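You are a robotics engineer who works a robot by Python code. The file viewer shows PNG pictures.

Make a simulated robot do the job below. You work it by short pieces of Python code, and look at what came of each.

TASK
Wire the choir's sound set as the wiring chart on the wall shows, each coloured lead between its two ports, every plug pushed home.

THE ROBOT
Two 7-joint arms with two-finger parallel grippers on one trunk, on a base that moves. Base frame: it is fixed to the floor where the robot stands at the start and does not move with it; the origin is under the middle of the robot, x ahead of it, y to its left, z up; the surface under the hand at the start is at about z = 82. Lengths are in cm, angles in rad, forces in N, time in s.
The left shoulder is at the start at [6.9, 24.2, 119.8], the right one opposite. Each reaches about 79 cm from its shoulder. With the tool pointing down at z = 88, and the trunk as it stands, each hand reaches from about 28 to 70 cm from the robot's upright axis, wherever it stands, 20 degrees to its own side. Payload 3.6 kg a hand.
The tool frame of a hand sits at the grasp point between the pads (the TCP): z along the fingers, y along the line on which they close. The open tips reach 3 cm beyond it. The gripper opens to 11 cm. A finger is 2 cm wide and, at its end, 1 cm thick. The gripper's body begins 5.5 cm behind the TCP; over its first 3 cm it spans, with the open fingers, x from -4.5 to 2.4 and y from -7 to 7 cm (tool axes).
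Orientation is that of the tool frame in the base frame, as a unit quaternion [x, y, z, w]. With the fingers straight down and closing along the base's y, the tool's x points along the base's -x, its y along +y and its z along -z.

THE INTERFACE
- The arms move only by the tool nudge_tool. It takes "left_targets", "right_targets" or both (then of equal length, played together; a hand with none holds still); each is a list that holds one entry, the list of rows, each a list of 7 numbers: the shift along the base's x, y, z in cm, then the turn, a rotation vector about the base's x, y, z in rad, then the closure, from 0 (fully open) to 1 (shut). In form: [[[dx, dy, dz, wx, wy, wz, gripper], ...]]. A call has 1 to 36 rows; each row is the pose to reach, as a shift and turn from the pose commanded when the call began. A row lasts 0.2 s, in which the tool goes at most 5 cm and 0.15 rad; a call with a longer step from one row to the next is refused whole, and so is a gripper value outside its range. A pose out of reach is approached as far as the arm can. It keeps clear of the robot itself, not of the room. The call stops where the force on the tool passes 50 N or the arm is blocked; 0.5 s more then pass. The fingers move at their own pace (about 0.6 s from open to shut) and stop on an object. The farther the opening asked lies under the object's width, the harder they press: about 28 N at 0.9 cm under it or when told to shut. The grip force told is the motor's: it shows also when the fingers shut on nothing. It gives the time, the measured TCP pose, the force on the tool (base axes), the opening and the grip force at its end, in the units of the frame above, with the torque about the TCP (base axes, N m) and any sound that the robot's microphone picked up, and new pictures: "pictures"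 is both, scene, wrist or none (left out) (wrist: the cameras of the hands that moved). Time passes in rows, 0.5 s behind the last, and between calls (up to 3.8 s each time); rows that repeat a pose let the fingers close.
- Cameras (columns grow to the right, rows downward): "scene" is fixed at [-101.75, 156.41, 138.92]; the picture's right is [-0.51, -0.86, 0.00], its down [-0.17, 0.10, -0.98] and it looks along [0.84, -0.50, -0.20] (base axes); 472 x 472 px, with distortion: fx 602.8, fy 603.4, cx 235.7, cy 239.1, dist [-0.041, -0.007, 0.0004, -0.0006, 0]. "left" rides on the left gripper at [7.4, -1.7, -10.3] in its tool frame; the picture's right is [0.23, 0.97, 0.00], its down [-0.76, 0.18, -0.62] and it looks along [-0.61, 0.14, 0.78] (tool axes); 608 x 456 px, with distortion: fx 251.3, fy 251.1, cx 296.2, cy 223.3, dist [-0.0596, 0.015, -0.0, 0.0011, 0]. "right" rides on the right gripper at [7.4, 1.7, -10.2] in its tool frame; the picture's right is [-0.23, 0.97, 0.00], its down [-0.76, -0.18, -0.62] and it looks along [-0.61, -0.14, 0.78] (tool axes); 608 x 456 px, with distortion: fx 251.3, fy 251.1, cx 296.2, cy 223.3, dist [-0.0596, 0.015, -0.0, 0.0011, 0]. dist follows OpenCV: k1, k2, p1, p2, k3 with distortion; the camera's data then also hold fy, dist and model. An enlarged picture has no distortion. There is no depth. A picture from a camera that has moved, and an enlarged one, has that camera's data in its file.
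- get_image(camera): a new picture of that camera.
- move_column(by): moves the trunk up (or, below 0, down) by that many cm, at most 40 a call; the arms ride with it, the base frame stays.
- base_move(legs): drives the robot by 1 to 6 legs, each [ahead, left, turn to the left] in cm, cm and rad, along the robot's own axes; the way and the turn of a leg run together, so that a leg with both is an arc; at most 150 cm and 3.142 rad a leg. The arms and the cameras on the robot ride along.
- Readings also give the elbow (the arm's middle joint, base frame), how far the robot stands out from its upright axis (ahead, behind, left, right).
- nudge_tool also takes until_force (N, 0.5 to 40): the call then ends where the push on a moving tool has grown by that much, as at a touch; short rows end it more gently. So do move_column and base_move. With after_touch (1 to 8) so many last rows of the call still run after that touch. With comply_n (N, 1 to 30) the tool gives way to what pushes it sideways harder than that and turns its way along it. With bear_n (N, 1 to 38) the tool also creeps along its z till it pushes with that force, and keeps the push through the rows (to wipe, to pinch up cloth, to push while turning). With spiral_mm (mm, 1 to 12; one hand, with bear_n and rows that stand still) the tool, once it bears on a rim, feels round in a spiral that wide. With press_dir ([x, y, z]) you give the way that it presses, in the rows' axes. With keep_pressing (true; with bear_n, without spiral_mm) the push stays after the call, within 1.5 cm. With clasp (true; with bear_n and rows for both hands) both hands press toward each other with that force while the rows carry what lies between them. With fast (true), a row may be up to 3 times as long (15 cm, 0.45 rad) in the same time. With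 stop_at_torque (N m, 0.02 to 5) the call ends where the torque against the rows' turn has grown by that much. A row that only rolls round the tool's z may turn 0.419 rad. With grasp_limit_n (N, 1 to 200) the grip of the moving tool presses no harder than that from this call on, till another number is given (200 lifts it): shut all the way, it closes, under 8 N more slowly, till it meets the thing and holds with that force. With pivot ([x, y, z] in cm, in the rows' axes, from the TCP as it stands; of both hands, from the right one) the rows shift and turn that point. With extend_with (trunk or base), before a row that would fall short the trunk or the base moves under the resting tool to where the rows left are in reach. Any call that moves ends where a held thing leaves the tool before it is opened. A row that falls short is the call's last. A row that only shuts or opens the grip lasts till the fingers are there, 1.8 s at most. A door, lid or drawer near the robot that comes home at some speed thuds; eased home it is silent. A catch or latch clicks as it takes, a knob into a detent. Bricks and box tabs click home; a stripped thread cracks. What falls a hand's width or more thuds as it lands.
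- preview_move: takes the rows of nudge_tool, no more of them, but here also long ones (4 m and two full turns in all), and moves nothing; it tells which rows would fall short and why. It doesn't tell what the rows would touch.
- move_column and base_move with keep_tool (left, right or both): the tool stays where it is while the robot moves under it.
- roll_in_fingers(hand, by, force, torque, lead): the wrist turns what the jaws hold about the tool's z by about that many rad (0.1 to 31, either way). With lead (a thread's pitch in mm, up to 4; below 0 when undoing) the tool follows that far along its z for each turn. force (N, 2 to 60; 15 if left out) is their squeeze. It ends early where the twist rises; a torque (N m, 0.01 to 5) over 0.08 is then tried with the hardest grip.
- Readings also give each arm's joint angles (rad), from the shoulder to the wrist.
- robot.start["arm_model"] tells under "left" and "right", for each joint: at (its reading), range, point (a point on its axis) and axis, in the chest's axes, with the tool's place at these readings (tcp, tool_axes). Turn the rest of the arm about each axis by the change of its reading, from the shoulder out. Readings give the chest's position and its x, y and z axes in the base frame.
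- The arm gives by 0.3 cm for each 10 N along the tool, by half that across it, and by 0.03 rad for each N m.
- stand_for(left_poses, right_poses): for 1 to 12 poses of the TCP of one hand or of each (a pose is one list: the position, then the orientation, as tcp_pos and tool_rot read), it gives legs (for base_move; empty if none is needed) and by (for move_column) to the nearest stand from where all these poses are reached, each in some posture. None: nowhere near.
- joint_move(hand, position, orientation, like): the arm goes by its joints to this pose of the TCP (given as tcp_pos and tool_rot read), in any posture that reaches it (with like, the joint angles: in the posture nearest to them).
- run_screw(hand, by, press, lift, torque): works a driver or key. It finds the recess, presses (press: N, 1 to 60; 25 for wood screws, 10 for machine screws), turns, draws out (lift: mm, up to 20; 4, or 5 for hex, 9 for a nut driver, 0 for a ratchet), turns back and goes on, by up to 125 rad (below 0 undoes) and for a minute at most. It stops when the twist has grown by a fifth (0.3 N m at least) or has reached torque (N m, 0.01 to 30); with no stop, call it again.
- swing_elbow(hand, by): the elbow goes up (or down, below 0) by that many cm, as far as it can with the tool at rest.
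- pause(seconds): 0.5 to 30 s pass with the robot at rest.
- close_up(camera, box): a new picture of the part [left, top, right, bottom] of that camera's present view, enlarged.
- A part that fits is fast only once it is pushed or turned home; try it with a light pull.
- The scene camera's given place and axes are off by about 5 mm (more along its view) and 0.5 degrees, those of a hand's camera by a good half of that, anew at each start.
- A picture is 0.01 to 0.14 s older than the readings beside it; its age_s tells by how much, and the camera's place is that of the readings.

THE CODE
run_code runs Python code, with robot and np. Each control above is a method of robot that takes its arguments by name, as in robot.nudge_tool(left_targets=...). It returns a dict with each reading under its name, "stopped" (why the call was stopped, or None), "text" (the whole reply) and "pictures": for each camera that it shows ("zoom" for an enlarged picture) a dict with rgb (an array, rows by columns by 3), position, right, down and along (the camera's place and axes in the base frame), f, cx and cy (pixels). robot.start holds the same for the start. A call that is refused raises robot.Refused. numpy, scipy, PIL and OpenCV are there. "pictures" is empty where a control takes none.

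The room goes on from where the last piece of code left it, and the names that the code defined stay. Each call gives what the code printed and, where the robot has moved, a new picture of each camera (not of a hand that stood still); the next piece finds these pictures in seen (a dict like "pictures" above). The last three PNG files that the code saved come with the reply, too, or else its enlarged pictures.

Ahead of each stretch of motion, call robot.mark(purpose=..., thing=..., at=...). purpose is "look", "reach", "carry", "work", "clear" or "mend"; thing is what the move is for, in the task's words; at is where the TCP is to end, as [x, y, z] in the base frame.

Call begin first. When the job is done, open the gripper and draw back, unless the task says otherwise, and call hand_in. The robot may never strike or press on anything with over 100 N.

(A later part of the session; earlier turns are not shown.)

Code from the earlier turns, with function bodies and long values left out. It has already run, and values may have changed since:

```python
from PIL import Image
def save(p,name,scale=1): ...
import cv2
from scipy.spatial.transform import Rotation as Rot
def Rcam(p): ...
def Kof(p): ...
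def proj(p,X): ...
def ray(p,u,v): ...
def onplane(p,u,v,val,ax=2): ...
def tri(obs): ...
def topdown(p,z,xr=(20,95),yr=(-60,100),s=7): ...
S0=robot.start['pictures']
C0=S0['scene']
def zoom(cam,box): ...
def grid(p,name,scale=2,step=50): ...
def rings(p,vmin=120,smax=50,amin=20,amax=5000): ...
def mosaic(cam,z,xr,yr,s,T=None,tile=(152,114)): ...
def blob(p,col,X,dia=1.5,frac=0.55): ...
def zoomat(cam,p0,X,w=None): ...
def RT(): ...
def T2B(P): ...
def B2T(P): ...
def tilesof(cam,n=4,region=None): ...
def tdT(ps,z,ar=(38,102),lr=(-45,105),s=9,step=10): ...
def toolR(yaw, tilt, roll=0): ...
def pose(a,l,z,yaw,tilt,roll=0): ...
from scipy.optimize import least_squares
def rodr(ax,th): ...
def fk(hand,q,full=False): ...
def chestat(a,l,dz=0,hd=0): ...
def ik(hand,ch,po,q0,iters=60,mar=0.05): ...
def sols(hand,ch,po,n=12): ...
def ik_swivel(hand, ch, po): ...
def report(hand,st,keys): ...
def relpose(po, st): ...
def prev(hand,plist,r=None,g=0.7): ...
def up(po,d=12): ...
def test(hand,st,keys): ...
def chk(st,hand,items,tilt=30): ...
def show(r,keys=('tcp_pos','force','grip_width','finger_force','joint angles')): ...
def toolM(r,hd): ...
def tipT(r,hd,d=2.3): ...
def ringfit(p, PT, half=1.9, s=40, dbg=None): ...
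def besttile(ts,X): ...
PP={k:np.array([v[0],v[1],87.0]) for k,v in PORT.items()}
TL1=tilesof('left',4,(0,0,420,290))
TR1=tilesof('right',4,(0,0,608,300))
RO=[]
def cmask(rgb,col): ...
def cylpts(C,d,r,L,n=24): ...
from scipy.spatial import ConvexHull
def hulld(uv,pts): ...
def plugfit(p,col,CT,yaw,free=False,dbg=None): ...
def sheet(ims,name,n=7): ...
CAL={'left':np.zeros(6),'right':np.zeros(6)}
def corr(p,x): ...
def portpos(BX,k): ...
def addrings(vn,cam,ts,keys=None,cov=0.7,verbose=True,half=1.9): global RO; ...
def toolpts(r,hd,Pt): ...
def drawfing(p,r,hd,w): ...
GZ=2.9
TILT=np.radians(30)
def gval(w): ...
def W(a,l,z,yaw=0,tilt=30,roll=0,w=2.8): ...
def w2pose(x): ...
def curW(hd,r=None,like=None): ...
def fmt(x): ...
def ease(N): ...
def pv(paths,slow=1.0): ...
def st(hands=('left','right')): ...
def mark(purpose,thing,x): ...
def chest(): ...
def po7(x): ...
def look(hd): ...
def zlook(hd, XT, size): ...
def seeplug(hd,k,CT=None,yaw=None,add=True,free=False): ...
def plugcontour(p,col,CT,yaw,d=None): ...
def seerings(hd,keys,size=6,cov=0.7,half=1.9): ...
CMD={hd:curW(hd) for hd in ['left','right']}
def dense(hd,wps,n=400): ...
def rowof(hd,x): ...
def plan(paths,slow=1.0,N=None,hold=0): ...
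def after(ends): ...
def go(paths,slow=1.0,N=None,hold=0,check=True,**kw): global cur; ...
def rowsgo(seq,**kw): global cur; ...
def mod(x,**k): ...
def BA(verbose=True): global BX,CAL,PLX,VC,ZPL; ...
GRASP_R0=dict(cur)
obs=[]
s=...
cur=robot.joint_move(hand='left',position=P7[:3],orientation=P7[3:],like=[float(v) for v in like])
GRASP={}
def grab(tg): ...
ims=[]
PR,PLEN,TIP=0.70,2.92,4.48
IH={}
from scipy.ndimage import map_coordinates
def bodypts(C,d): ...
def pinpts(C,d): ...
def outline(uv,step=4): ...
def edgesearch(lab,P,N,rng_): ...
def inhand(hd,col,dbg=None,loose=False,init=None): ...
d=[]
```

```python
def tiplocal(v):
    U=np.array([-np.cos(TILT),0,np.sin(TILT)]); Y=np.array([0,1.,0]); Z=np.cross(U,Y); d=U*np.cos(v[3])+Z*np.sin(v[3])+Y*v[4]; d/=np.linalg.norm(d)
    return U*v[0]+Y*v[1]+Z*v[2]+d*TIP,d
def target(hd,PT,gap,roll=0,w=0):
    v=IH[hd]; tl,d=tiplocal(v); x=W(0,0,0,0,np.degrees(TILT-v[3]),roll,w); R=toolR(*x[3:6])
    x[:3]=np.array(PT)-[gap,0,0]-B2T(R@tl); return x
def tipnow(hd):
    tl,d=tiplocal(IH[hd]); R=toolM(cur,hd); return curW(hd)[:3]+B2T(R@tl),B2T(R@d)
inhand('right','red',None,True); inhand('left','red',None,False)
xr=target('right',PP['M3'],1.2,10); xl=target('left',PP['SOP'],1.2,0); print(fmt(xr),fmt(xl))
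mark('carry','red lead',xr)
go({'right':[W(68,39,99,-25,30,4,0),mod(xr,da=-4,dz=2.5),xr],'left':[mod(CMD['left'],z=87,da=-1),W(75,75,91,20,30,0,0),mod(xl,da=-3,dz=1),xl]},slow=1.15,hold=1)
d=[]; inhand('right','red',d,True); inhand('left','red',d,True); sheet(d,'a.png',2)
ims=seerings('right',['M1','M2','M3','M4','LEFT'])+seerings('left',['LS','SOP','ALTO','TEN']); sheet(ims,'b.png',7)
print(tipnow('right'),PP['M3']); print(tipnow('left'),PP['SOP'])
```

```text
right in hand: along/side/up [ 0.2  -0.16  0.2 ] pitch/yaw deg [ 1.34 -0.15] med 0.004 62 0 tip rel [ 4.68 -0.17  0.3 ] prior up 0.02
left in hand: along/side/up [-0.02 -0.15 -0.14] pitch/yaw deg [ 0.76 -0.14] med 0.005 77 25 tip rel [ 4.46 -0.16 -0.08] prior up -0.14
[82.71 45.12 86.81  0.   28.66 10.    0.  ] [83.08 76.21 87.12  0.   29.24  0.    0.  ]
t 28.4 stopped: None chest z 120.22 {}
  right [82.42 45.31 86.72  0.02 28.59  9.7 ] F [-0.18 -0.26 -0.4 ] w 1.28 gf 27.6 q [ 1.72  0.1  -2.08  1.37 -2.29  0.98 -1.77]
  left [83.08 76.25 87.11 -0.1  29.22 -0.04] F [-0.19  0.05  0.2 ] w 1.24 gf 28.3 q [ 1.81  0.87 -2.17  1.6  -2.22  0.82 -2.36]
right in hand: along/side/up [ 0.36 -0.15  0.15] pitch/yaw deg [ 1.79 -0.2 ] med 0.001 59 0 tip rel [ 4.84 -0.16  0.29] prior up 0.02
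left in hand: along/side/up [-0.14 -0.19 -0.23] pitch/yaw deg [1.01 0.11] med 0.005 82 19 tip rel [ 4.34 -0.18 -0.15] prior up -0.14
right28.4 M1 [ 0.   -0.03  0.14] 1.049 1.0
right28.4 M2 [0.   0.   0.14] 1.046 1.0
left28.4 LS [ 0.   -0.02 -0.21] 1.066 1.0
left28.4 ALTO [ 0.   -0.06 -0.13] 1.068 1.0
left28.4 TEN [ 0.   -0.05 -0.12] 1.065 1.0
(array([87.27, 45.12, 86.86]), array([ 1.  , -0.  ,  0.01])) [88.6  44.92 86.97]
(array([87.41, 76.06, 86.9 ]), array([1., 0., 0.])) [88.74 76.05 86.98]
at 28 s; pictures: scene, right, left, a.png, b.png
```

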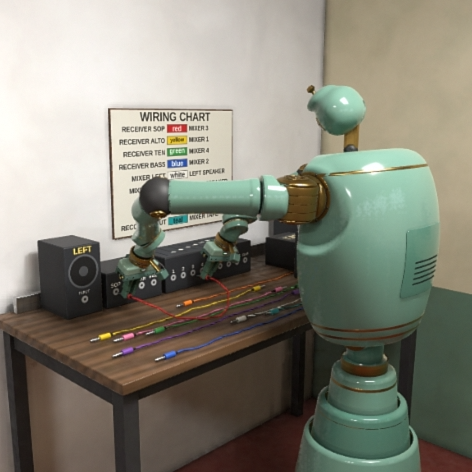

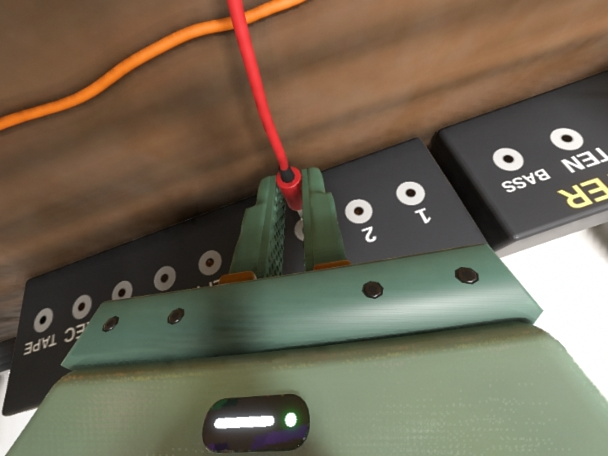

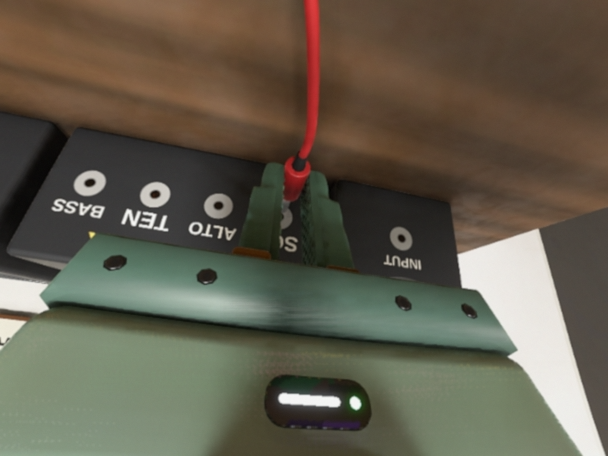

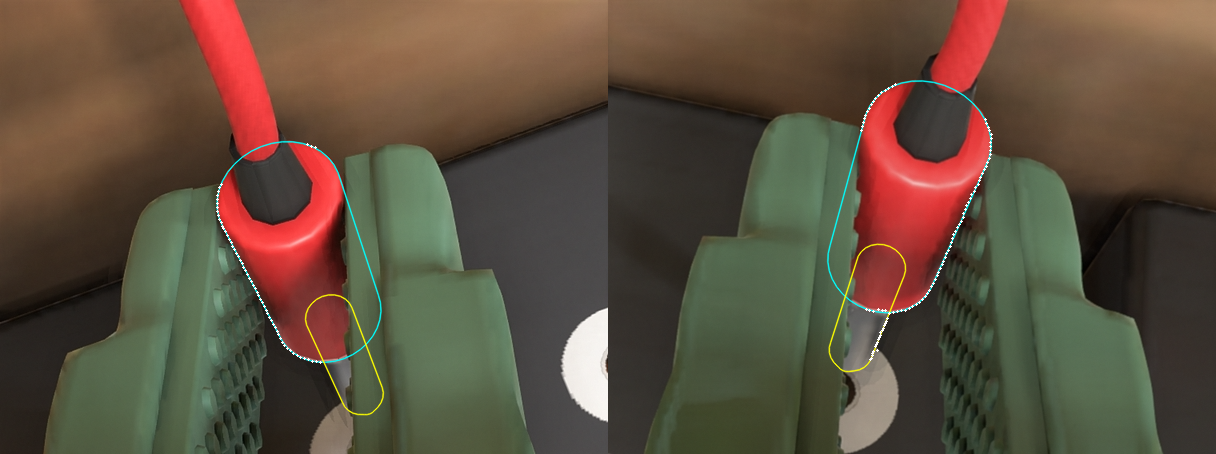

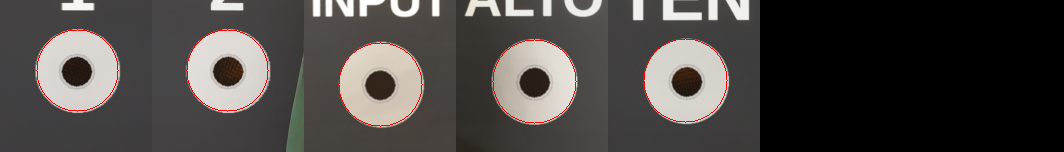

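```python
for hd in ['left','right']:
    g=robot.get_image(camera=hd); p=g['pictures'][hd]; print([k for k in g if k!='pictures'][:30])
    for r_ in (cur,g):
        if hd+'_tcp_pos' in r_:
            R=toolM(r_,hd); print(hd,r_['time'],r_[hd+'_tcp_pos'],r_[hd+'_tool_rot'],R.T@(p['position']-r_[hd+'_tcp_pos']),np.round(R.T@p['along'],4).tolist())
    p=S0[hd]; R=toolM(robot.start,hd); print('start',R.T@(p['position']-robot.start[hd+'_tcp_pos']),np.round(R.T@p['along'],4).tolist())
    p=cur['pictures'].get(hd) or seen[hd]; R=toolM(cur,hd); print('seen',R.T@(p['position']-cur[hd+'_tcp_pos']),np.round(R.T@p['along'],4).tolist())
```

```text
['stopped', 'text', 'taken']
left 28.4 [58.65, 95.1, 89.64] [-0.128, 0.959, 0.033, 0.25] [  7.31  -1.81 -10.24] [-0.6065, 0.1425, 0.7822]
start [  7.32  -1.67 -10.22] [-0.6067, 0.1427, 0.782]
seen [  7.31  -1.81 -10.24] [-0.6065, 0.1425, 0.7822]
['stopped', 'text', 'taken']
right 28.4 [66.32, 64.67, 89.23] [-0.108, 0.96, 0.114, 0.233] [  7.25   1.64 -10.14] [-0.6078, -0.1411, 0.7815]
start [  7.57   1.75 -10.21] [-0.6059, -0.1421, 0.7828]
seen [  7.25   1.64 -10.14] [-0.6078, -0.1411, 0.7815]
at 28 s; pictures: none, as the robot has not moved
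```

```python
seerings('right',['MON','RIGHT','LEFT','TAPE','BASS','TEN']); seerings('left',['BASS'])
BA()
for k,v in VC.items(): print(k,v[:3],v[3:]*1000)
```

```text
right28.4 TAPE [0.   0.19 0.1 ] 1.055 1.0
right28.4 BASS [ 0.   -0.1   0.15] 1.055 1.0
right28.4 TEN [ 0.   -0.14  0.15] 1.054 1.0
left28.4 BASS [ 0.   -0.04 -0.1 ] 1.065 1.0
rms ring 0.27 plug 0.44 zplug 82.763 0.042
left [0.16 0.02 0.01] [ 5.1  -0.33 -5.73] sd [0.05 0.06 0.04] [1.21 0.91 1.02]
right [ 0.14 -0.18  0.2 ] [ 6.87 -1.12 -3.33] sd [0.04 0.06 0.03] [1.13 0.85 0.86]
LS [88.79 86.9  87.01  0.  ] -0.0 sd [0.06 0.06 0.06]
RC [88.74 76.08 87.02  4.8 ] -0.0026 sd [0.04 0.05 0.05]
MX [88.67 53.57 87.01  4.3 ] -0.0045 sd [0.04 0.04 0.05]
RE [76.79 -0.44 87.01  6.04] 0.0189 sd [0.06 0.05 0.06]
RS [ 88.3  -19.3   87.01   0.  ] 0.0 sd [3.   3.   0.08]
MO [56.64  6.92 86.99  0.  ] 0.0 sd [0.05 0.04 0.07]
L0 [-0.01  0.01  0.  ] [0.85 0.06 1.65]
L1 [ 0.01 -0.01 -0.  ] [-0.19 -0.01 -0.62]
R0 [0.   0.01 0.  ] [ 0.89 -0.89 -0.11]
R1 [0.02 0.01 0.01] [ 0.92  0.06 -0.83]
left23.6 [-0.01 -0.05  0.01] [-1.74  0.36 -0.19]
left28.4 [ 0.01  0.04 -0.01] [ 1.01 -0.42 -0.74]
right12.2 [-0.01  0.06  0.02] [ 0.43  0.25 -0.44]
right28.4 [-0.03 -0.05 -0.02] [-0.98  0.13  0.82]
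right7.8 [ 0.01 -0.02 -0.01] [-1.09  0.34  0.44]
at 28 s; pictures: 328_zoom.png, 330_zoom.png, 332_zoom.png
```

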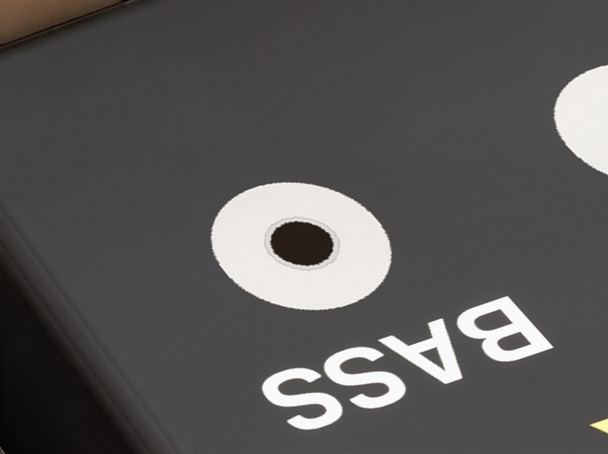

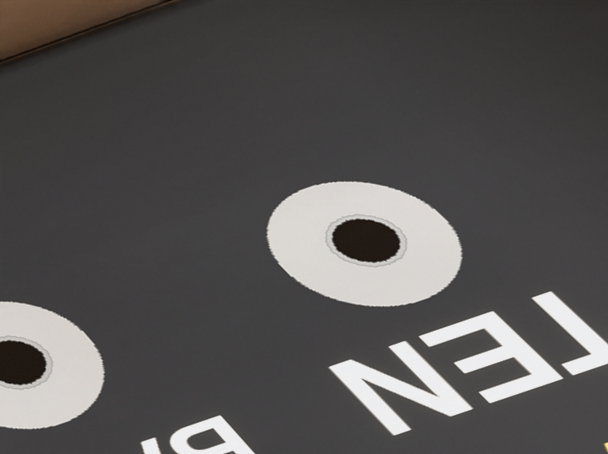

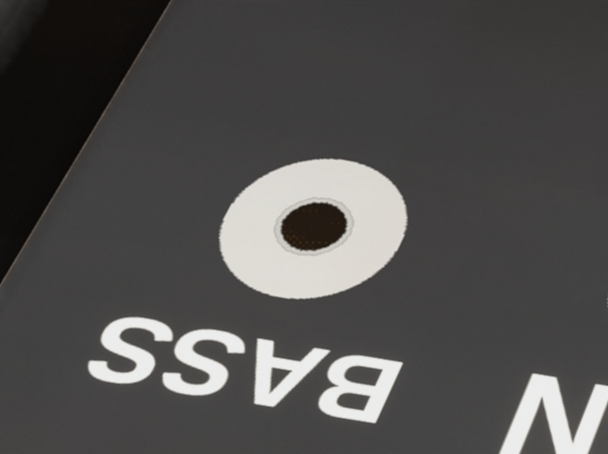

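```python
import re
def mountR(hd):
    sg=1 if hd=='right' else -1
    R=np.array([[-0.2272*sg,0.9738,0],[-0.7620,-0.1778*sg,-0.6227],[-0.6065,-0.1417*sg,0.7823]]); U_,_,Vt=np.linalg.svd(R); return U_@Vt
def camtool(hd,praw,vc=np.zeros(6)):
    q=corr(praw,vc); sg=1 if hd=='right' else -1
    Rt=Rcam(q).T@mountR(hd); P=q['position']-Rt@np.array([7.37,1.71*sg,-10.25]); return P,Rt
def viewcorr(hd):
    vn=f"{hd}{cur['time']}"; ob=[o for o in RO if o['view']==vn]
    if not ob: return np.zeros(6)
    s=least_squares(lambda x:np.r_[np.concatenate([(proj(corr(o['p'],CAL[hd]+x),T2B(PP[o['k']]))[0]-o['uv'])/o['p']['f']/0.001 for o in ob]),x/np.r_[[0.08]*3,[0.001]*3]],np.zeros(6),loss='soft_l1')
    return s.x
TOOL={}
def inhand(hd,col,dbg=None,loose=False,init=None):
    vc=viewcorr(hd); zr=zlook(hd,curW(hd)[:3],7); z=corr(zr,CAL[hd]+vc); Pt,Rt=camtool(hd,zr,vc); tl=TILT
    U=Rt@np.array([-np.cos(tl),0,np.sin(tl)]); Y=Rt[:,1]; Z=np.cross(U,Y); G=Pt+GZ*Rt[:,2]; sc=z['f']/np.dot(G-z['position'],z['along'])
    TOOL[hd]=(B2T(G),Rt)
    sg=1 if hd=='right' else -1; hw=cur[hd+'_grip_width']/2
    fing=proj(z,Pt+np.array([[a,sg*b-0.17,c] for a in (-1,1) for b in (hw-0.1,hw+1) for c in (-2,3.05)])@Rt.T)
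    def geo(v):
        d=U*np.cos(v[3])+Z*np.sin(v[3])+Y*v[4]; return G+U*v[0]+Y*v[1]+Z*v[2],d/np.linalg.norm(d)
    pr=np.array([0.1,-0.15,0,0.015,0]); sig=np.array([0.4,0.15,0.3,0.2,0.02] if loose else [0.4,0.15,0.15,0.04,0.008])
    v=pr.copy()
    if init is not None: v=np.array(init)
    else:
        o=plugcontour(z,col,B2T(G),0,U)
        if o is not None:
            pts=o[0]; pts=pts[hulld(fing,pts)>3]
            if len(pts)>20: v=least_squares(lambda v:np.r_[(hulld(proj(z,bodypts(*geo(v))),pts)+0.5)/sc/0.05*np.sqrt(20/len(pts)),(v-pr)/[0.4,0.15,0.08,0.01,0.003]],pr,loss='soft_l1').x
    lab=cv2.GaussianBlur(cv2.cvtColor(z['rgb'],cv2.COLOR_RGB2LAB).astype(np.float32),(0,0),0.7)
    for rg in (14,9,5):
        C,d=geo(v); ub=proj(z,bodypts(C,d)); up_=proj(z,pinpts(C,d)); ur=proj(z,cylpts(C-d*2.6,d,0.48,2.2))
        P,N=outline(ub); ok=(hulld(fing,P)>2)&(hulld(ur,P)>0); Eb,gb=edgesearch(lab,P[ok],N[ok],rg); Eb=Eb[(gb>8)&(hulld(fing,Eb)>0)]
        P,N=outline(up_,2.5); ok=(hulld(fing,P)>-2)&(hulld(ub,P)>6); Ep=np.zeros((0,2))
        if ok.any(): Ep,gp=edgesearch(lab,P[ok],N[ok],min(rg,7)); Ep=Ep[(gp>8)&(hulld(fing,Ep)>0)]
        def res(v):
            C,d=geo(v); return np.r_[hulld(proj(z,bodypts(C,d)),Eb)/sc/0.04,hulld(proj(z,pinpts(C,d)),Ep)/sc/0.06 if len(Ep) else [],(v-pr)/sig]
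        s=least_squares(res,v,loss='soft_l1',f_scale=0.4); v=s.x
    C,d=geo(v); tip=C+d*TIP; rms=np.median(np.abs(s.fun[:-5]))*0.04
    if dbg is not None:
        im=z['rgb'].copy()
        cv2.polylines(im,[cv2.convexHull((proj(z,bodypts(C,d))*16).astype(np.int32))],True,(0,255,255),1,cv2.LINE_AA,4)
        cv2.polylines(im,[cv2.convexHull((proj(z,pinpts(C,d))*16).astype(np.int32))],True,(255,255,0),1,cv2.LINE_AA,4)
        for u in np.vstack([Eb,Ep]).round().astype(int): cv2.circle(im,(int(u[0]),int(u[1])),1,(255,255,255),-1)
        for k,PT in PP.items():
            if np.linalg.norm(PT-B2T(tip))<7:
                an=np.linspace(0,2*np.pi,40)
                for rr in (1.06,0.37): cv2.polylines(im,[(proj(z,T2B(PT+rr*np.stack([0*an,np.cos(an),np.sin(an)],1)))*16).astype(np.int32)],True,(255,0,255),1,cv2.LINE_AA,4)
        dbg.append(im)
    print(hd,'in hand',v[:3],'pitch/yaw',np.degrees(v[3:]),'med',rms.round(3),len(Eb),len(Ep),'| tip',B2T(tip),'dir',B2T(d),'G-cmd',B2T(G)-CMD[hd][:3],'vc',vc[:3])
    IH[hd]=v; TIPW[hd]=(B2T(tip),B2T(d)); return v
TIPW={}
d=[]; inhand('right','red',d); inhand('left','red',d); sheet(d,'a.png',2)
print(PP['M3']-TIPW['right'][0],PP['SOP']-TIPW['left'][0])
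```

```text
right in hand [ 0.23 -0.07  0.12] pitch/yaw [ 2.23 -0.09] med 0.001 57 0 | tip [87.26 45.14 86.8 ] dir [ 1.   -0.    0.02] G-cmd [-0.16  0.13 -0.18] vc [-0.03 -0.06 -0.02]
left in hand [-0.16 -0.04 -0.14] pitch/yaw [ 1.17 -0.02] med 0.005 84 22 | tip [87.46 76.15 87.08] dir [ 1.   -0.    0.01] G-cmd [ 0.06 -0.01  0.06] vc [ 0.02  0.06 -0.  ]
[ 1.37 -0.17  0.2 ] [ 1.28 -0.08 -0.06]
at 28 s; pictures: a.png
```

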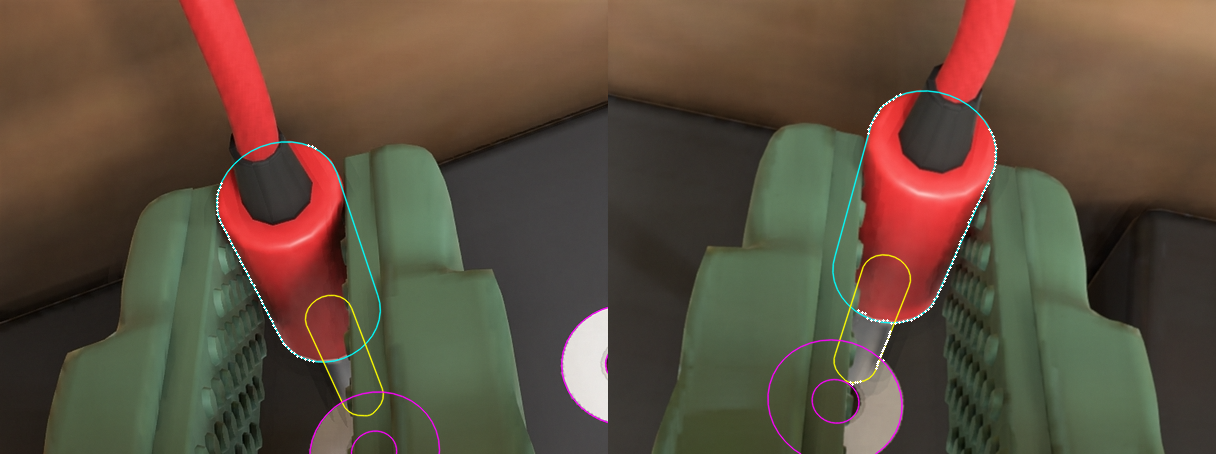

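```python
def actualW(hd):
    G,R=TOOL[hd]; e=Rot.from_matrix(RT().T@R@np.diag([-1,1,-1.])).as_euler('ZXY'); return np.r_[G,e[0],-e[2],e[1],CMD[hd][6]]
def aim(hd,port,gap):
    act=actualW(hd); off=act-CMD[hd]
    x=target(hd,PP[port],gap,np.degrees(act[5])); return x-off
xs=[aim('right','M3',g) for g in [0.9,0.5,0.25,0,-0.25,-0.5,-0.85,-1.2,-1.6,-2.0]]
print(fmt(CMD['right']),fmt(xs[0]))
mark('work','red lead',xs[-1])
rowsgo({'right':xs},until_force=6)
print(cur['text'])
save(zlook('right',curW('right')[:3],9),'a.png')
```

```text
[82.71 45.12 86.81  0.   28.66 10.    0.  ] [83.17 44.93 87.09 -0.06 27.75 10.    0.  ]
t 31.1 stopped: stopped in row 10 (right hand): the force on the tool changed by as much as was asked; the commanded pose now lies on the row's line, as far along as the tool got chest z 120.21 {}
  right [85.33 45.08 87.03 -0.01 27.68 10.04] F [2.73 0.5  0.5 ] w 1.28 gf 28.5 q [ 1.7   0.08 -2.05  1.23 -2.16  0.95 -1.93]
time: 31.1
left_tcp_pos: [58.67, 95.12, 89.61]
left_tool_rot: [-0.128, 0.959, 0.032, 0.249]
left_force: [1.2, 0.1, 0.0]
left_torque: [-0.01, 0.02, 0.03]
left_grip_width: 1.24
left_finger_force: 28.2
left_joint angles: [1.806, 0.873, -2.168, 1.597, -2.217, 0.817, -2.356]
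left_elbow: [25.85, 100.01, 120.48]
right_tcp_pos: [69.23, 65.21, 89.56]
right_tool_rot: [-0.108, 0.962, 0.116, 0.225]
right_force: [2.5, 1.2, 0.5]
right_torque: [0.08, -0.12, 0.02]
right_grip_width: 1.28
right_finger_force: 28.5
right_joint angles: [1.698, 0.077, -2.049, 1.225, -2.162, 0.948, -1.93]
right_elbow: [53.98, 34.68, 118.65]
right joints allow a turn about the tool's z of: [5.411, -1.222]
trunk travel left (down, up): [-31.5, 44.8]
robot x, y, heading: [10.76, 47.43, 0.276]
stands out: [63.5, 30.2, 54.2, 31.5]
chest position: [15.39, 48.68, 120.21]
chest axes: [[0.9523, 0.2736, -0.1354], [-0.2762, 0.9611, -0.0003], [0.13, 0.0377, 0.9908]]
stopped in row 10 (right hand): the force on the tool changed by as much as was asked; the commanded pose now lies on the row's line, as far along as the tool got
at 31 s; pictures: scene, right, a.png
```

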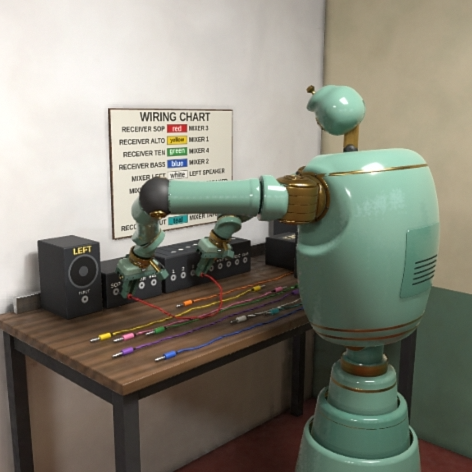

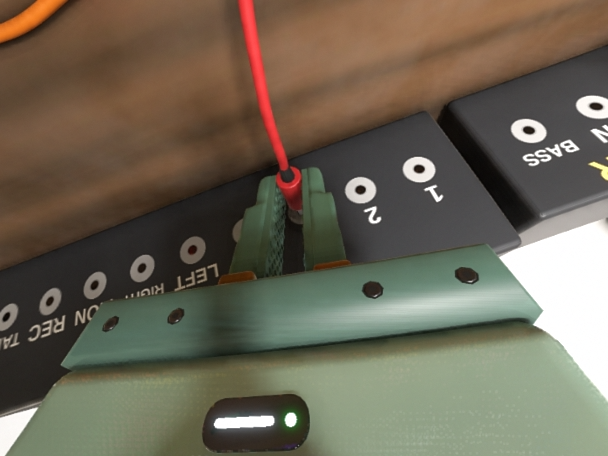

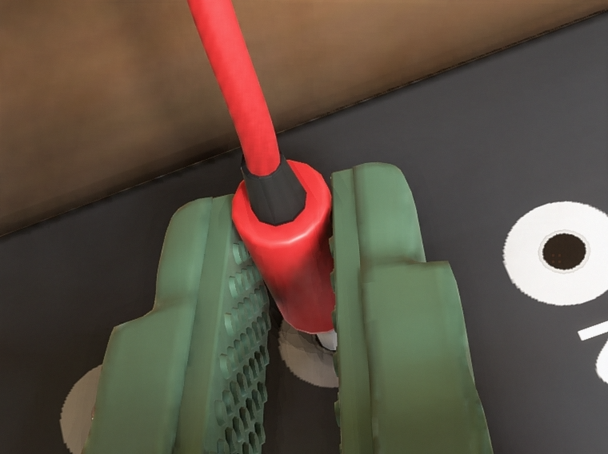

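```python
seerings('right',['M1','M2','LEFT','RIGHT']); inhand('right','red')
x0=CMD['right'].copy(); dep=TIPW['right'][0][0]-PP['M3'][0]; print('depth',dep)
xs=[mod(x0,da=d_) for d_ in np.arange(0.25,3.0-dep+0.7,0.2)]
mark('work','red lead',xs[-1])
rowsgo({'right':xs},until_force=18)
print(cur['text'])
seerings('right',['M1','M2','LEFT','RIGHT']); d=[]; inhand('right','red',d); sheet(d,'a.png',1); print('depth',TIPW['right'][0][0]-PP['M3'][0])
```

```text
right31.1 M1 [ 0.   -0.07  0.12] 1.055 1.0
right31.1 M2 [ 0.   -0.06  0.11] 1.051 1.0
right31.1 RIGHT [ 0.   -0.05  0.09] 1.057 1.0
right in hand [ 0.2  -0.07  0.14] pitch/yaw [ 1.93 -0.05] med 0.001 58 0 | tip [89.99 44.96 87.1 ] dir [ 1.  0. -0.] G-cmd [-0.02 -0.04 -0.03] vc [ 0.02 -0.1   0.02]
depth 1.3639188877908026
t 33.2 stopped: stopped in row 8 (right hand): the force on the tool changed by as much as was asked; the commanded pose now lies on the row's line, as far along as the tool got chest z 120.21 {}
  right [85.75 45.11 87.04  0.2  27.36 10.04] F [-4.1   0.92  0.9 ] w 1.28 gf 27.9 q [ 1.69  0.07 -2.04  1.18 -2.13  0.94 -1.98]
time: 33.2
left_tcp_pos: [58.63, 95.1, 89.65]
left_tool_rot: [-0.128, 0.959, 0.033, 0.25]
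left_force: [0.0, 1.0, 0.2]
left_torque: [-0.01, 0.0, 0.02]
left_grip_width: 1.24
left_finger_force: 27.7
left_joint angles: [1.806, 0.873, -2.168, 1.597, -2.217, 0.817, -2.356]
left_elbow: [25.85, 100.01, 120.48]
right_tcp_pos: [69.64, 65.35, 89.58]
right_tool_rot: [-0.11, 0.962, 0.116, 0.222]
right_force: [-4.2, -0.2, 0.9]
right_torque: [0.05, -0.04, -0.02]
right_grip_width: 1.28
right_finger_force: 27.9
right_joint angles: [1.689, 0.066, -2.044, 1.183, -2.126, 0.944, -1.979]
right_elbow: [53.87, 35.13, 117.72]
right joints allow a turn about the tool's z of: [5.411, -1.047]
trunk travel left (down, up): [-31.5, 44.8]
robot x, y, heading: [10.76, 47.43, 0.276]
stands out: [64.0, 30.2, 54.2, 31.2]
chest position: [15.33, 48.65, 120.21]
chest axes: [[0.9524, 0.2736, -0.1347], [-0.2762, 0.9611, -0.0002], [0.1294, 0.0374, 0.9909]]
stopped in row 8 (right hand): the force on the tool changed by as much as was asked; the commanded pose now lies on the row's line, as far along as the tool got
right33.2 M1 [0.   0.04 0.13] 1.064 1.0
right33.2 M2 [0.   0.02 0.13] 1.06 1.0
right33.2 RIGHT [ 0.   -0.06  0.14] 1.062 1.0
right in hand [ 0.15 -0.05  0.17] pitch/yaw [2.37 0.03] med 0.001 58 0 | tip [90.44 44.95 87.11] dir [ 1.    0.   -0.01] G-cmd [ 0.06 -0.1  -0.06] vc [-0.04 -0.11  0.14]
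depth 1.8158225887194988
at 33 s; pictures: scene, right, a.png
```

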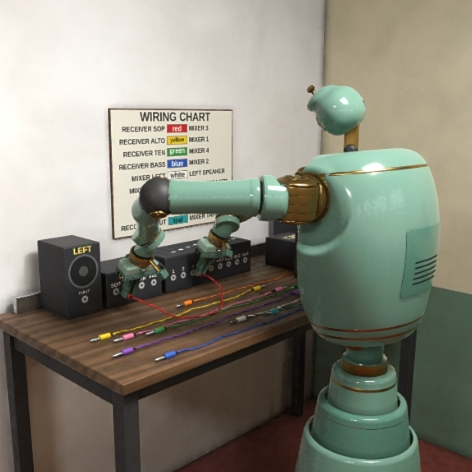

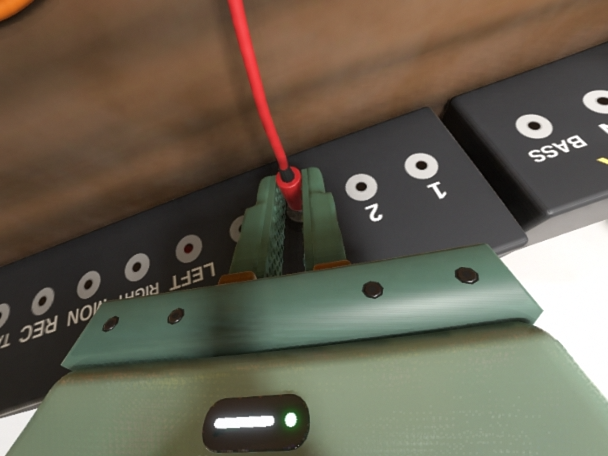

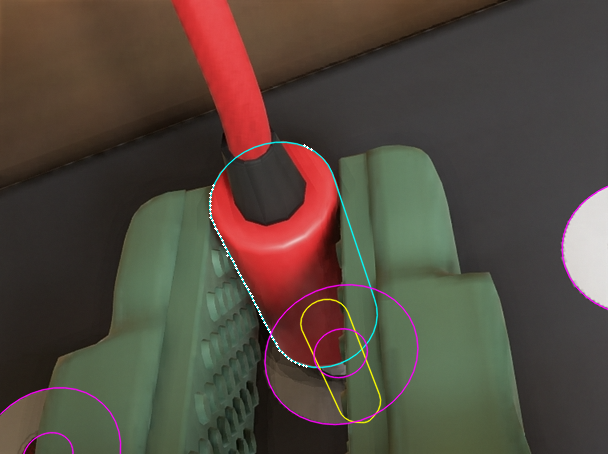

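```python
AX=[float(v) for v in T2B([1,0,0])]
x0=CMD['right'].copy()
mark('work','red lead',mod(x0,da=1.2))
cur=robot.nudge_tool(right_targets=[[[0,0,0,0,0,0,1.0]]*6],bear_n=24,press_dir=AX); print(cur['text']); CMD['right']=curW('right'); st(['right'])
seerings('right',['M1','M2','LEFT','RIGHT']); d=[]; inhand('right','red',d); sheet(d,'a.png',1); print('depth',TIPW['right'][0][0]-PP['M3'][0])
```

```text
time: 34.8
left_tcp_pos: [58.44, 95.04, 89.76]
left_tool_rot: [-0.128, 0.959, 0.033, 0.25]
left_force: [0.0, 0.5, -0.2]
left_mean force: [-0.06, -0.09, 0.06]
left_torque: [0.0, 0.01, 0.0]
left_grip_width: 1.24
left_finger_force: 28.3
left_joint angles: [1.806, 0.873, -2.168, 1.597, -2.217, 0.817, -2.356]
left_elbow: [25.23, 100.15, 120.59]
right_tcp_pos: [70.46, 65.52, 89.56]
right_tool_rot: [-0.109, 0.963, 0.112, 0.219]
right_force: [-13.3, -2.6, 0.4]
right_mean force: [-14.34, -3.48, 0.64]
right_torque: [-0.01, 0.14, 0.05]
right_grip_width: 1.28
right_finger_force: 27.8
right_joint angles: [1.679, 0.047, -2.037, 1.122, -2.087, 0.946, -2.033]
right_elbow: [53.81, 35.49, 117.76]
right joints allow a turn about the tool's z of: [5.411, -1.047]
trunk travel left (down, up): [-31.5, 44.8]
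robot x, y, heading: [10.75, 47.43, 0.276]
stands out: [64.7, 30.2, 54.2, 30.8]
chest position: [15.12, 48.61, 120.16]
chest axes: [[0.9525, 0.2737, -0.1339], [-0.2762, 0.9611, -0.0002], [0.1286, 0.0372, 0.991]]
t 34.8 stopped: None chest z 120.16 {}
  right [86.56 45.04 87.01 -0.06 26.92  9.67] F [-13.51   1.     0.4 ] w 1.28 gf 27.8 q [ 1.68  0.05 -2.04  1.12 -2.09  0.95 -2.03]
right34.8 M1 [0.   0.16 0.01] 1.062 1.0
right34.8 M2 [ 0.    0.14 -0.  ] 1.058 1.0
right34.8 RIGHT [ 0.    0.02 -0.02] 1.068 1.0
right in hand [ 0.15 -0.05  0.17] pitch/yaw [2.8  0.09] med 0.003 61 0 | tip [91.15 44.96 87.08] dir [ 1. -0. -0.] G-cmd [-0.05  0.01 -0.06] vc [-0.1   0.03  0.1 ]
depth 2.5237894760901014
at 35 s; pictures: scene, right, a.png
```

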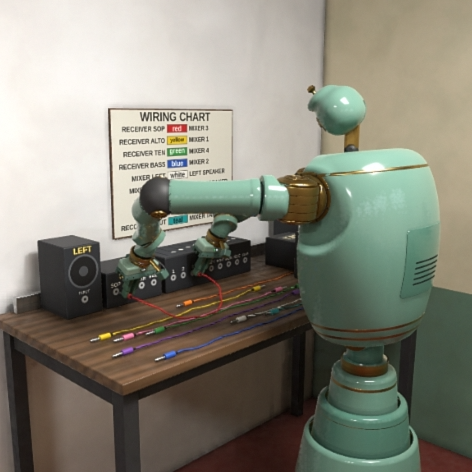

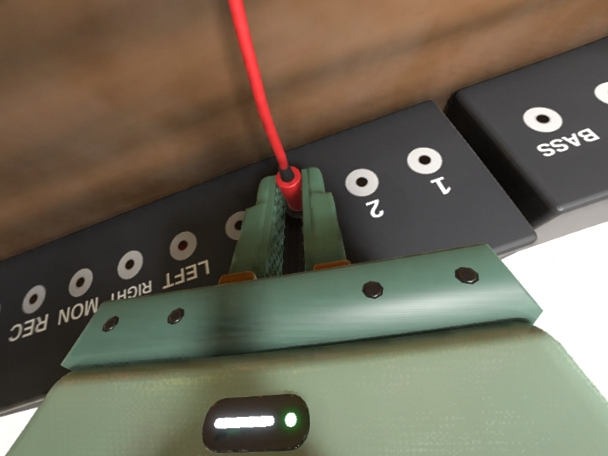

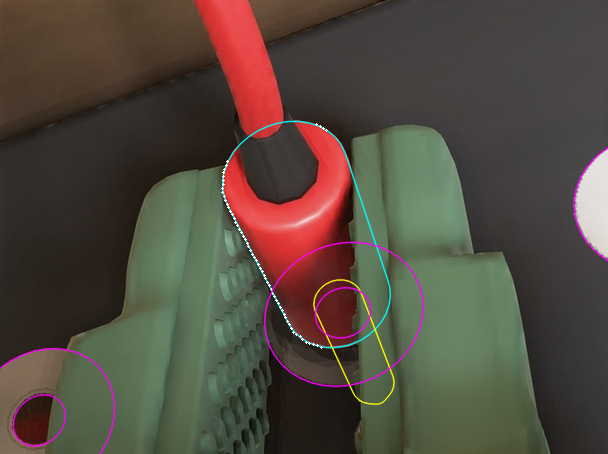

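```python
cur=robot.nudge_tool(right_targets=[[[0,0,0,0,0,0,1.0]]*9],bear_n=24,press_dir=AX); print(cur['text']); CMD['right']=curW('right'); st(['right'])
seerings('right',['M1','M2','LEFT','RIGHT']); d=[]; inhand('right','red',d); sheet(d,'a.png',1); print('depth',TIPW['right'][0][0]-PP['M3'][0])
save(zlook('scene',PP['M3'],20),'b.png',1.5)
```

```text
time: 36.8
left_tcp_pos: [58.5, 95.0, 89.77]
left_tool_rot: [-0.128, 0.959, 0.034, 0.251]
left_force: [0.5, -0.2, -1.1]
left_mean force: [-0.01, -0.01, -0.04]
left_torque: [-0.04, 0.0, -0.01]
left_grip_width: 1.24
left_finger_force: 27.3
left_joint angles: [1.806, 0.873, -2.168, 1.597, -2.217, 0.817, -2.356]
left_elbow: [25.23, 100.15, 120.59]
right_tcp_pos: [70.82, 65.66, 89.5]
right_tool_rot: [-0.109, 0.964, 0.111, 0.214]
right_force: [-22.0, -6.4, -0.7]
right_mean force: [-18.41, -5.05, -0.54]
right_torque: [-0.12, 0.4, 0.09]
right_grip_width: 1.28
right_finger_force: 28.1
right_joint angles: [1.669, 0.033, -2.026, 1.072, -2.049, 0.949, -2.091]
right_elbow: [53.47, 36.2, 117.11]
right joints allow a turn about the tool's z of: [5.411, -0.873]
trunk travel left (down, up): [-31.5, 44.8]
robot x, y, heading: [10.74, 47.43, 0.276]
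stands out: [65.2, 30.2, 54.2, 30.7]
chest position: [15.15, 48.54, 120.11]
chest axes: [[0.9526, 0.2737, -0.133], [-0.2762, 0.9611, -0.0002], [0.1278, 0.0369, 0.9911]]
heard: snap
t 36.8 stopped: None chest z 120.11 {'heard': 'snap'}
  right [86.92 45.08 86.94 -0.14 26.32  9.64] F [-22.91  -0.37  -0.7 ] w 1.28 gf 28.1 q [ 1.67  0.03 -2.03  1.07 -2.05  0.95 -2.09]
right36.8 M1 [ 0.    0.1  -0.01] 1.06 1.0
right36.8 M2 [ 0.    0.1  -0.02] 1.057 1.0
right36.8 RIGHT [ 0.    0.04 -0.03] 1.064 1.0
right in hand [ 0.11 -0.05  0.19] pitch/yaw [3.24 0.05] med 0.001 60 0 | tip [91.58 44.95 87.08] dir [ 1.   -0.   -0.01] G-cmd [ 0.06 -0.05  0.  ] vc [-0.07  0.04  0.04]
depth 2.9532268460825293
Traceback (most recent call last):
  File "code39", line 3, in <module>
    save(zlook('scene',PP['M3'],20),'b.png',1.5)
         ~~~~~^^^^^^^^^^^^^^^^^^^^^
  File "code20", line 6, in zlook
    p=robot.get_image(camera=hd)['pictures'][hd]; q=corr(p,CAL[hd]); X=T2B(XT)
                                                           ~~~^^^^
KeyError: 'scene'
at 37 s; pictures: scene, right, a.png
```

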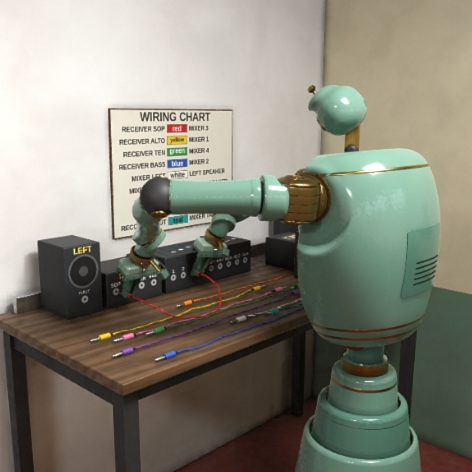

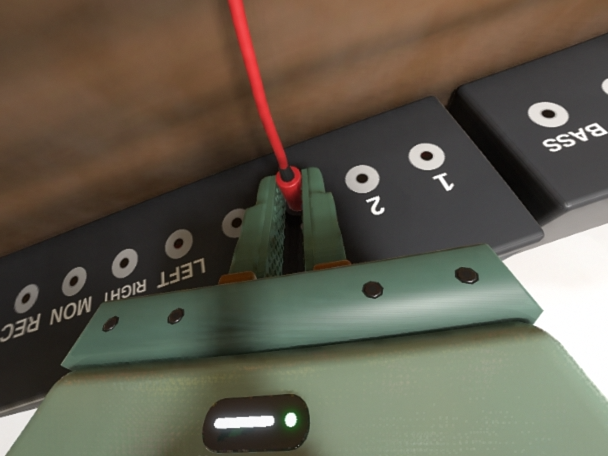

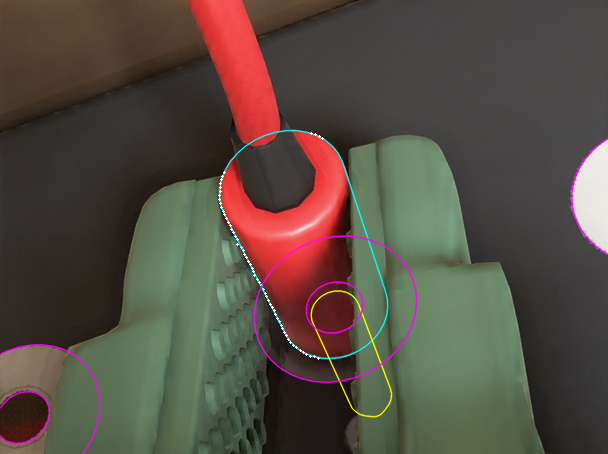

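```python
CALS=s.x.copy() if False else None
mark('work','red lead',CMD['right'])
cur=robot.nudge_tool(right_targets=[[[0,0,0,0,0,0,1.0]]*4],bear_n=5,press_dir=[-v for v in AX]); CMD['right']=curW('right'); st(['right']); print(B2T(cur['right_mean force']))
seerings('right',['M1','M2','LEFT','RIGHT']); d=[]; inhand('right','red',d); print('depth',TIPW['right'][0][0]-PP['M3'][0])
s_=least_squares(lambda x:np.r_[np.concatenate([(proj(corr(p,x),X)[0]-uv)/sg for p,X,uv,sg in obs]),x/np.r_[[1]*3,[0.01]*3]],np.zeros(6),loss='soft_l1'); CALS=s_.x
def zscene(XT,size,name=None,sc=1.5):
    q=corr(C0,CALS); X=T2B(XT); w=max(79,size*q['f']/np.dot(X-q['position'],q['along'])); z=corr(zoomat('scene',q,X,w),CALS)
    if name: save(z,name,sc)
    return z
zscene(PP['M3'],20,'b.png')
```

```text
t 38.0 stopped: None chest z 120.11 {}
  right [86.85 45.05 86.92  0.32 27.82  9.84] F [ 6.64  4.2  -3.  ] w 1.28 gf 28.5 q [ 1.68  0.05 -2.04  1.13 -2.11  0.93 -2.01]
[-0.44  2.78 -2.55]
right38.0 M1 [ 0.    0.21 -0.01] 1.069 1.0
right38.0 M2 [ 0.    0.17 -0.01] 1.064 1.0
right38.0 RIGHT [ 0.   -0.02 -0.04] 1.073 1.0
right in hand [ 0.14 -0.05  0.18] pitch/yaw [3.41 0.09] med 0.001 62 0 | tip [91.45 44.94 87.11] dir [1.   0.   0.02] G-cmd [-0.03 -0.03 -0.06] vc [-0.1   0.04  0.17]
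depth 2.8165902597205132
at 38 s; pictures: scene, b.png
```

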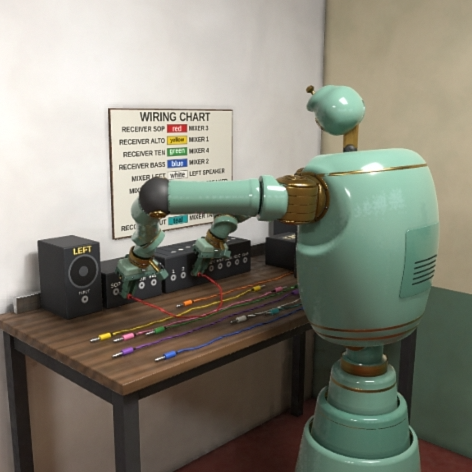

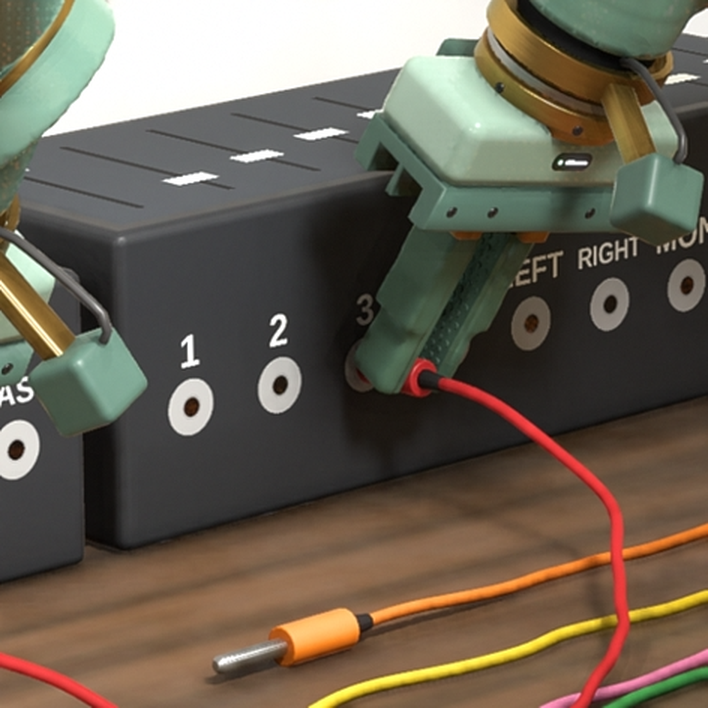

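```python
def release(hd,then,w=2.7,back=3.0,slow=1.0,extra=None):
    # open a little, slide off along the fingers, and flow on through the waypoints 'then'
    x=mod(CMD[hd],w=w); R=toolR(*x[3:6]); up_=x.copy(); up_[:3]-=B2T(R[:,2])*back
    old=CMD[hd].copy(); CMD[hd]=x; paths={hd:[up_]+list(then)}; paths.update(extra or {}); o,WW=plan(paths,slow); CMD[hd]=old
    seq={k:[x if k==hd else CMD[k]]+WW[k] for k in WW}
    t_=robot.preview_move(**{k+'_targets':[[rowof(k,y) for y in v]] for k,v in seq.items()})['text']
    if 'short' in t_: print('NOT MOVED:',t_); raise RuntimeError('out of reach')
    rowsgo(seq)
def hover(k,yaw,dz=4.5,w=2.8): return W(PLX[k][0],PLX[k][1],82.72+dz,yaw,w=w)
mark('clear','red lead',hover('yellowR',-89))
release('right',[W(77,41,94,-35,30,3),hover('yellowR',-89)])
zscene(PP['M3'],20,'b.png')
f,d,z=seeplug('right','yellowR',yaw=-1.55,add=False); YR=f; sheet([d],'a.png',1)
```

```text
t 42.3 stopped: None chest z 120.27 {}
  right [ 70.4   33.14  87.35 -89.38  29.88   0.04] F [ 0.44 -1.05  0.3 ] w 2.77 gf 0.1 q [ 1.78  0.03 -2.15  1.41 -2.1   1.86 -0.82]
yellowR seen [70.5  33.35 82.76] yaw -89.0 rms 0.009 [] expected [70.6  33.11 82.76]
at 42 s; pictures: scene, right, b.png, a.png
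```

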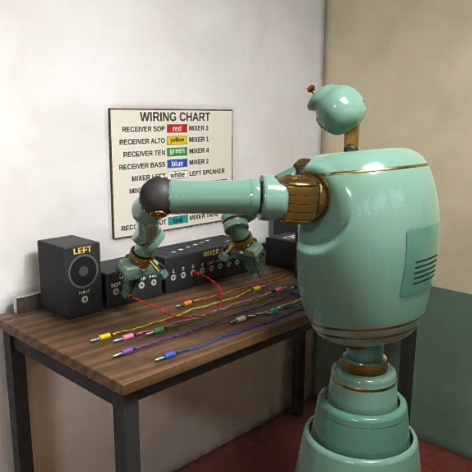

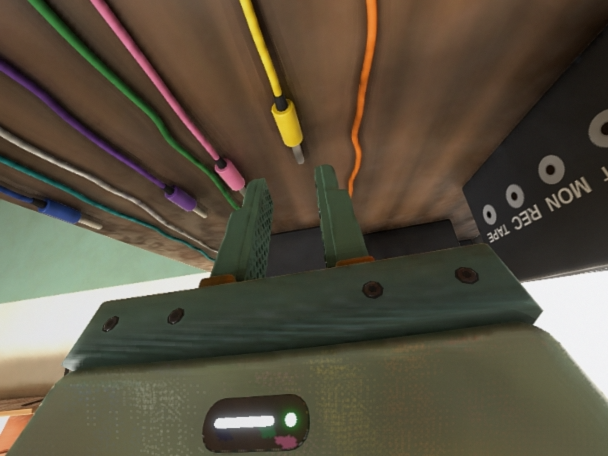

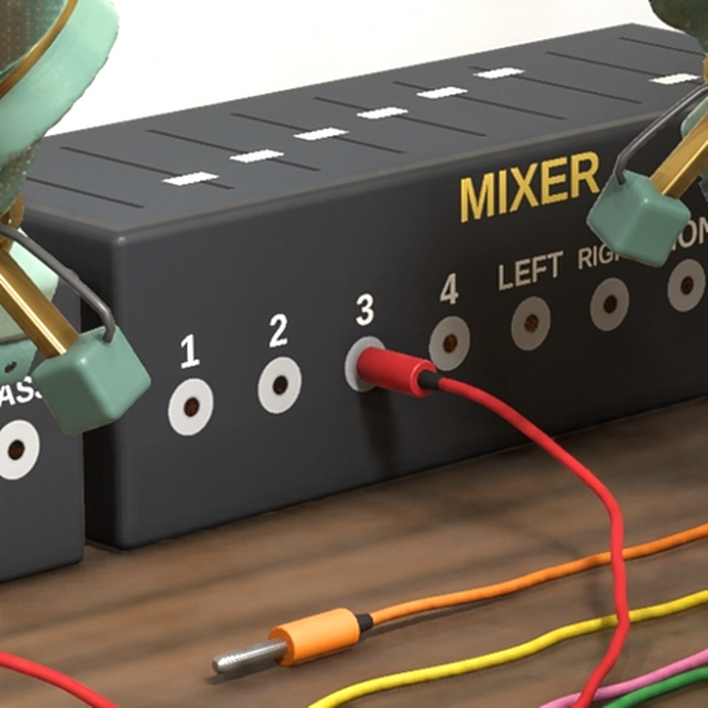

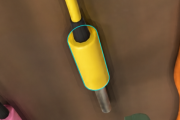

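```python
def near(port,rad=14): return [k for k in PP if np.linalg.norm(PP[k]-PP[port])<rad and k not in DONE]
DONE={'M3':'red'}
def measure(hd,port,col,name='a.png',**kw):
    ims=seerings(hd,near(port)); d=[]; inhand(hd,col,d,**kw); sheet(d,name,1); e=PP[port]-TIPW[hd][0]; print('hole - tip',e); return e
def enter(hd,port,col):
    gap=(PP[port]-TIPW[hd][0])[0]
    xs=[aim(hd,port,g) for g in [gap*0.7,min(0.5,gap*0.45),0.2,-0.1,-0.45,-0.9]]
    mark('work',col+' lead',mod(xs[-1],da=2.1)); rowsgo({hd:xs},until_force=7); return cur['stopped'] is None
def push(hd,depth=0.9,F=25):
    x0=CMD[hd].copy(); tot=3.0-depth+1.0
    xs=[mod(x0,da=d_) for d_ in list(np.arange(0.45,tot-1.0,0.45))+list(np.linspace(tot-0.8,tot,5))]
    rowsgo({hd:xs},until_force=F); return cur.get('heard')
measure('left','SOP','red')
if enter('left','SOP','red'):
    print(push('left')); print(cur['stopped']); measure('left','SOP','red')
```

```text
left42.3 LS [ 0.    0.13 -0.24] 1.07 1.0
left42.3 ALTO [ 0.    0.05 -0.25] 1.075 1.0
left42.3 TEN [ 0.    0.01 -0.26] 1.076 1.0
left in hand [-0.17 -0.04 -0.13] pitch/yaw [ 1.14 -0.05] med 0.005 83 23 | tip [87.46 76.13 87.09] dir [ 1. -0.  0.] G-cmd [ 0.07 -0.02  0.09] vc [-0.1   0.2   0.01]
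hole - tip [ 1.28 -0.06 -0.08]
t 44.0 stopped: None chest z 120.26 {}
  left [85.08 76.09 87.03 -0.08 28.87  0.12] F [-2.27 -0.73 -0.4 ] w 1.24 gf 27.8 q [ 1.78  0.81 -2.15  1.48 -2.12  0.79 -2.44]
t 46.0 stopped: None chest z 120.3 {'heard': 'snap'}
  left [87.29 76.15 87.15  0.11 27.91  0.08] F [-20.32   1.51   3.3 ] w 1.25 gf 27.7 q [ 1.75  0.74 -2.12  1.34 -1.99  0.8  -2.57]
snap
None
left46.0 LS [0.   0.04 0.06] 1.065 1.0
left46.0 ALTO [0.   0.1  0.08] 1.06 0.94
left46.0 TEN [0.   0.1  0.07] 1.068 1.0
left in hand [-0.25 -0.04 -0.07] pitch/yaw [2.28 0.44] med 0.007 85 12 | tip [91.59 76.12 87.13] dir [1.   0.01 0.  ] G-cmd [-0.99 -0.02  0.12] vc [-0.06 -0.07 -0.03]
hole - tip [-2.85 -0.04 -0.11]
at 46 s; pictures: scene, left, a.png
```

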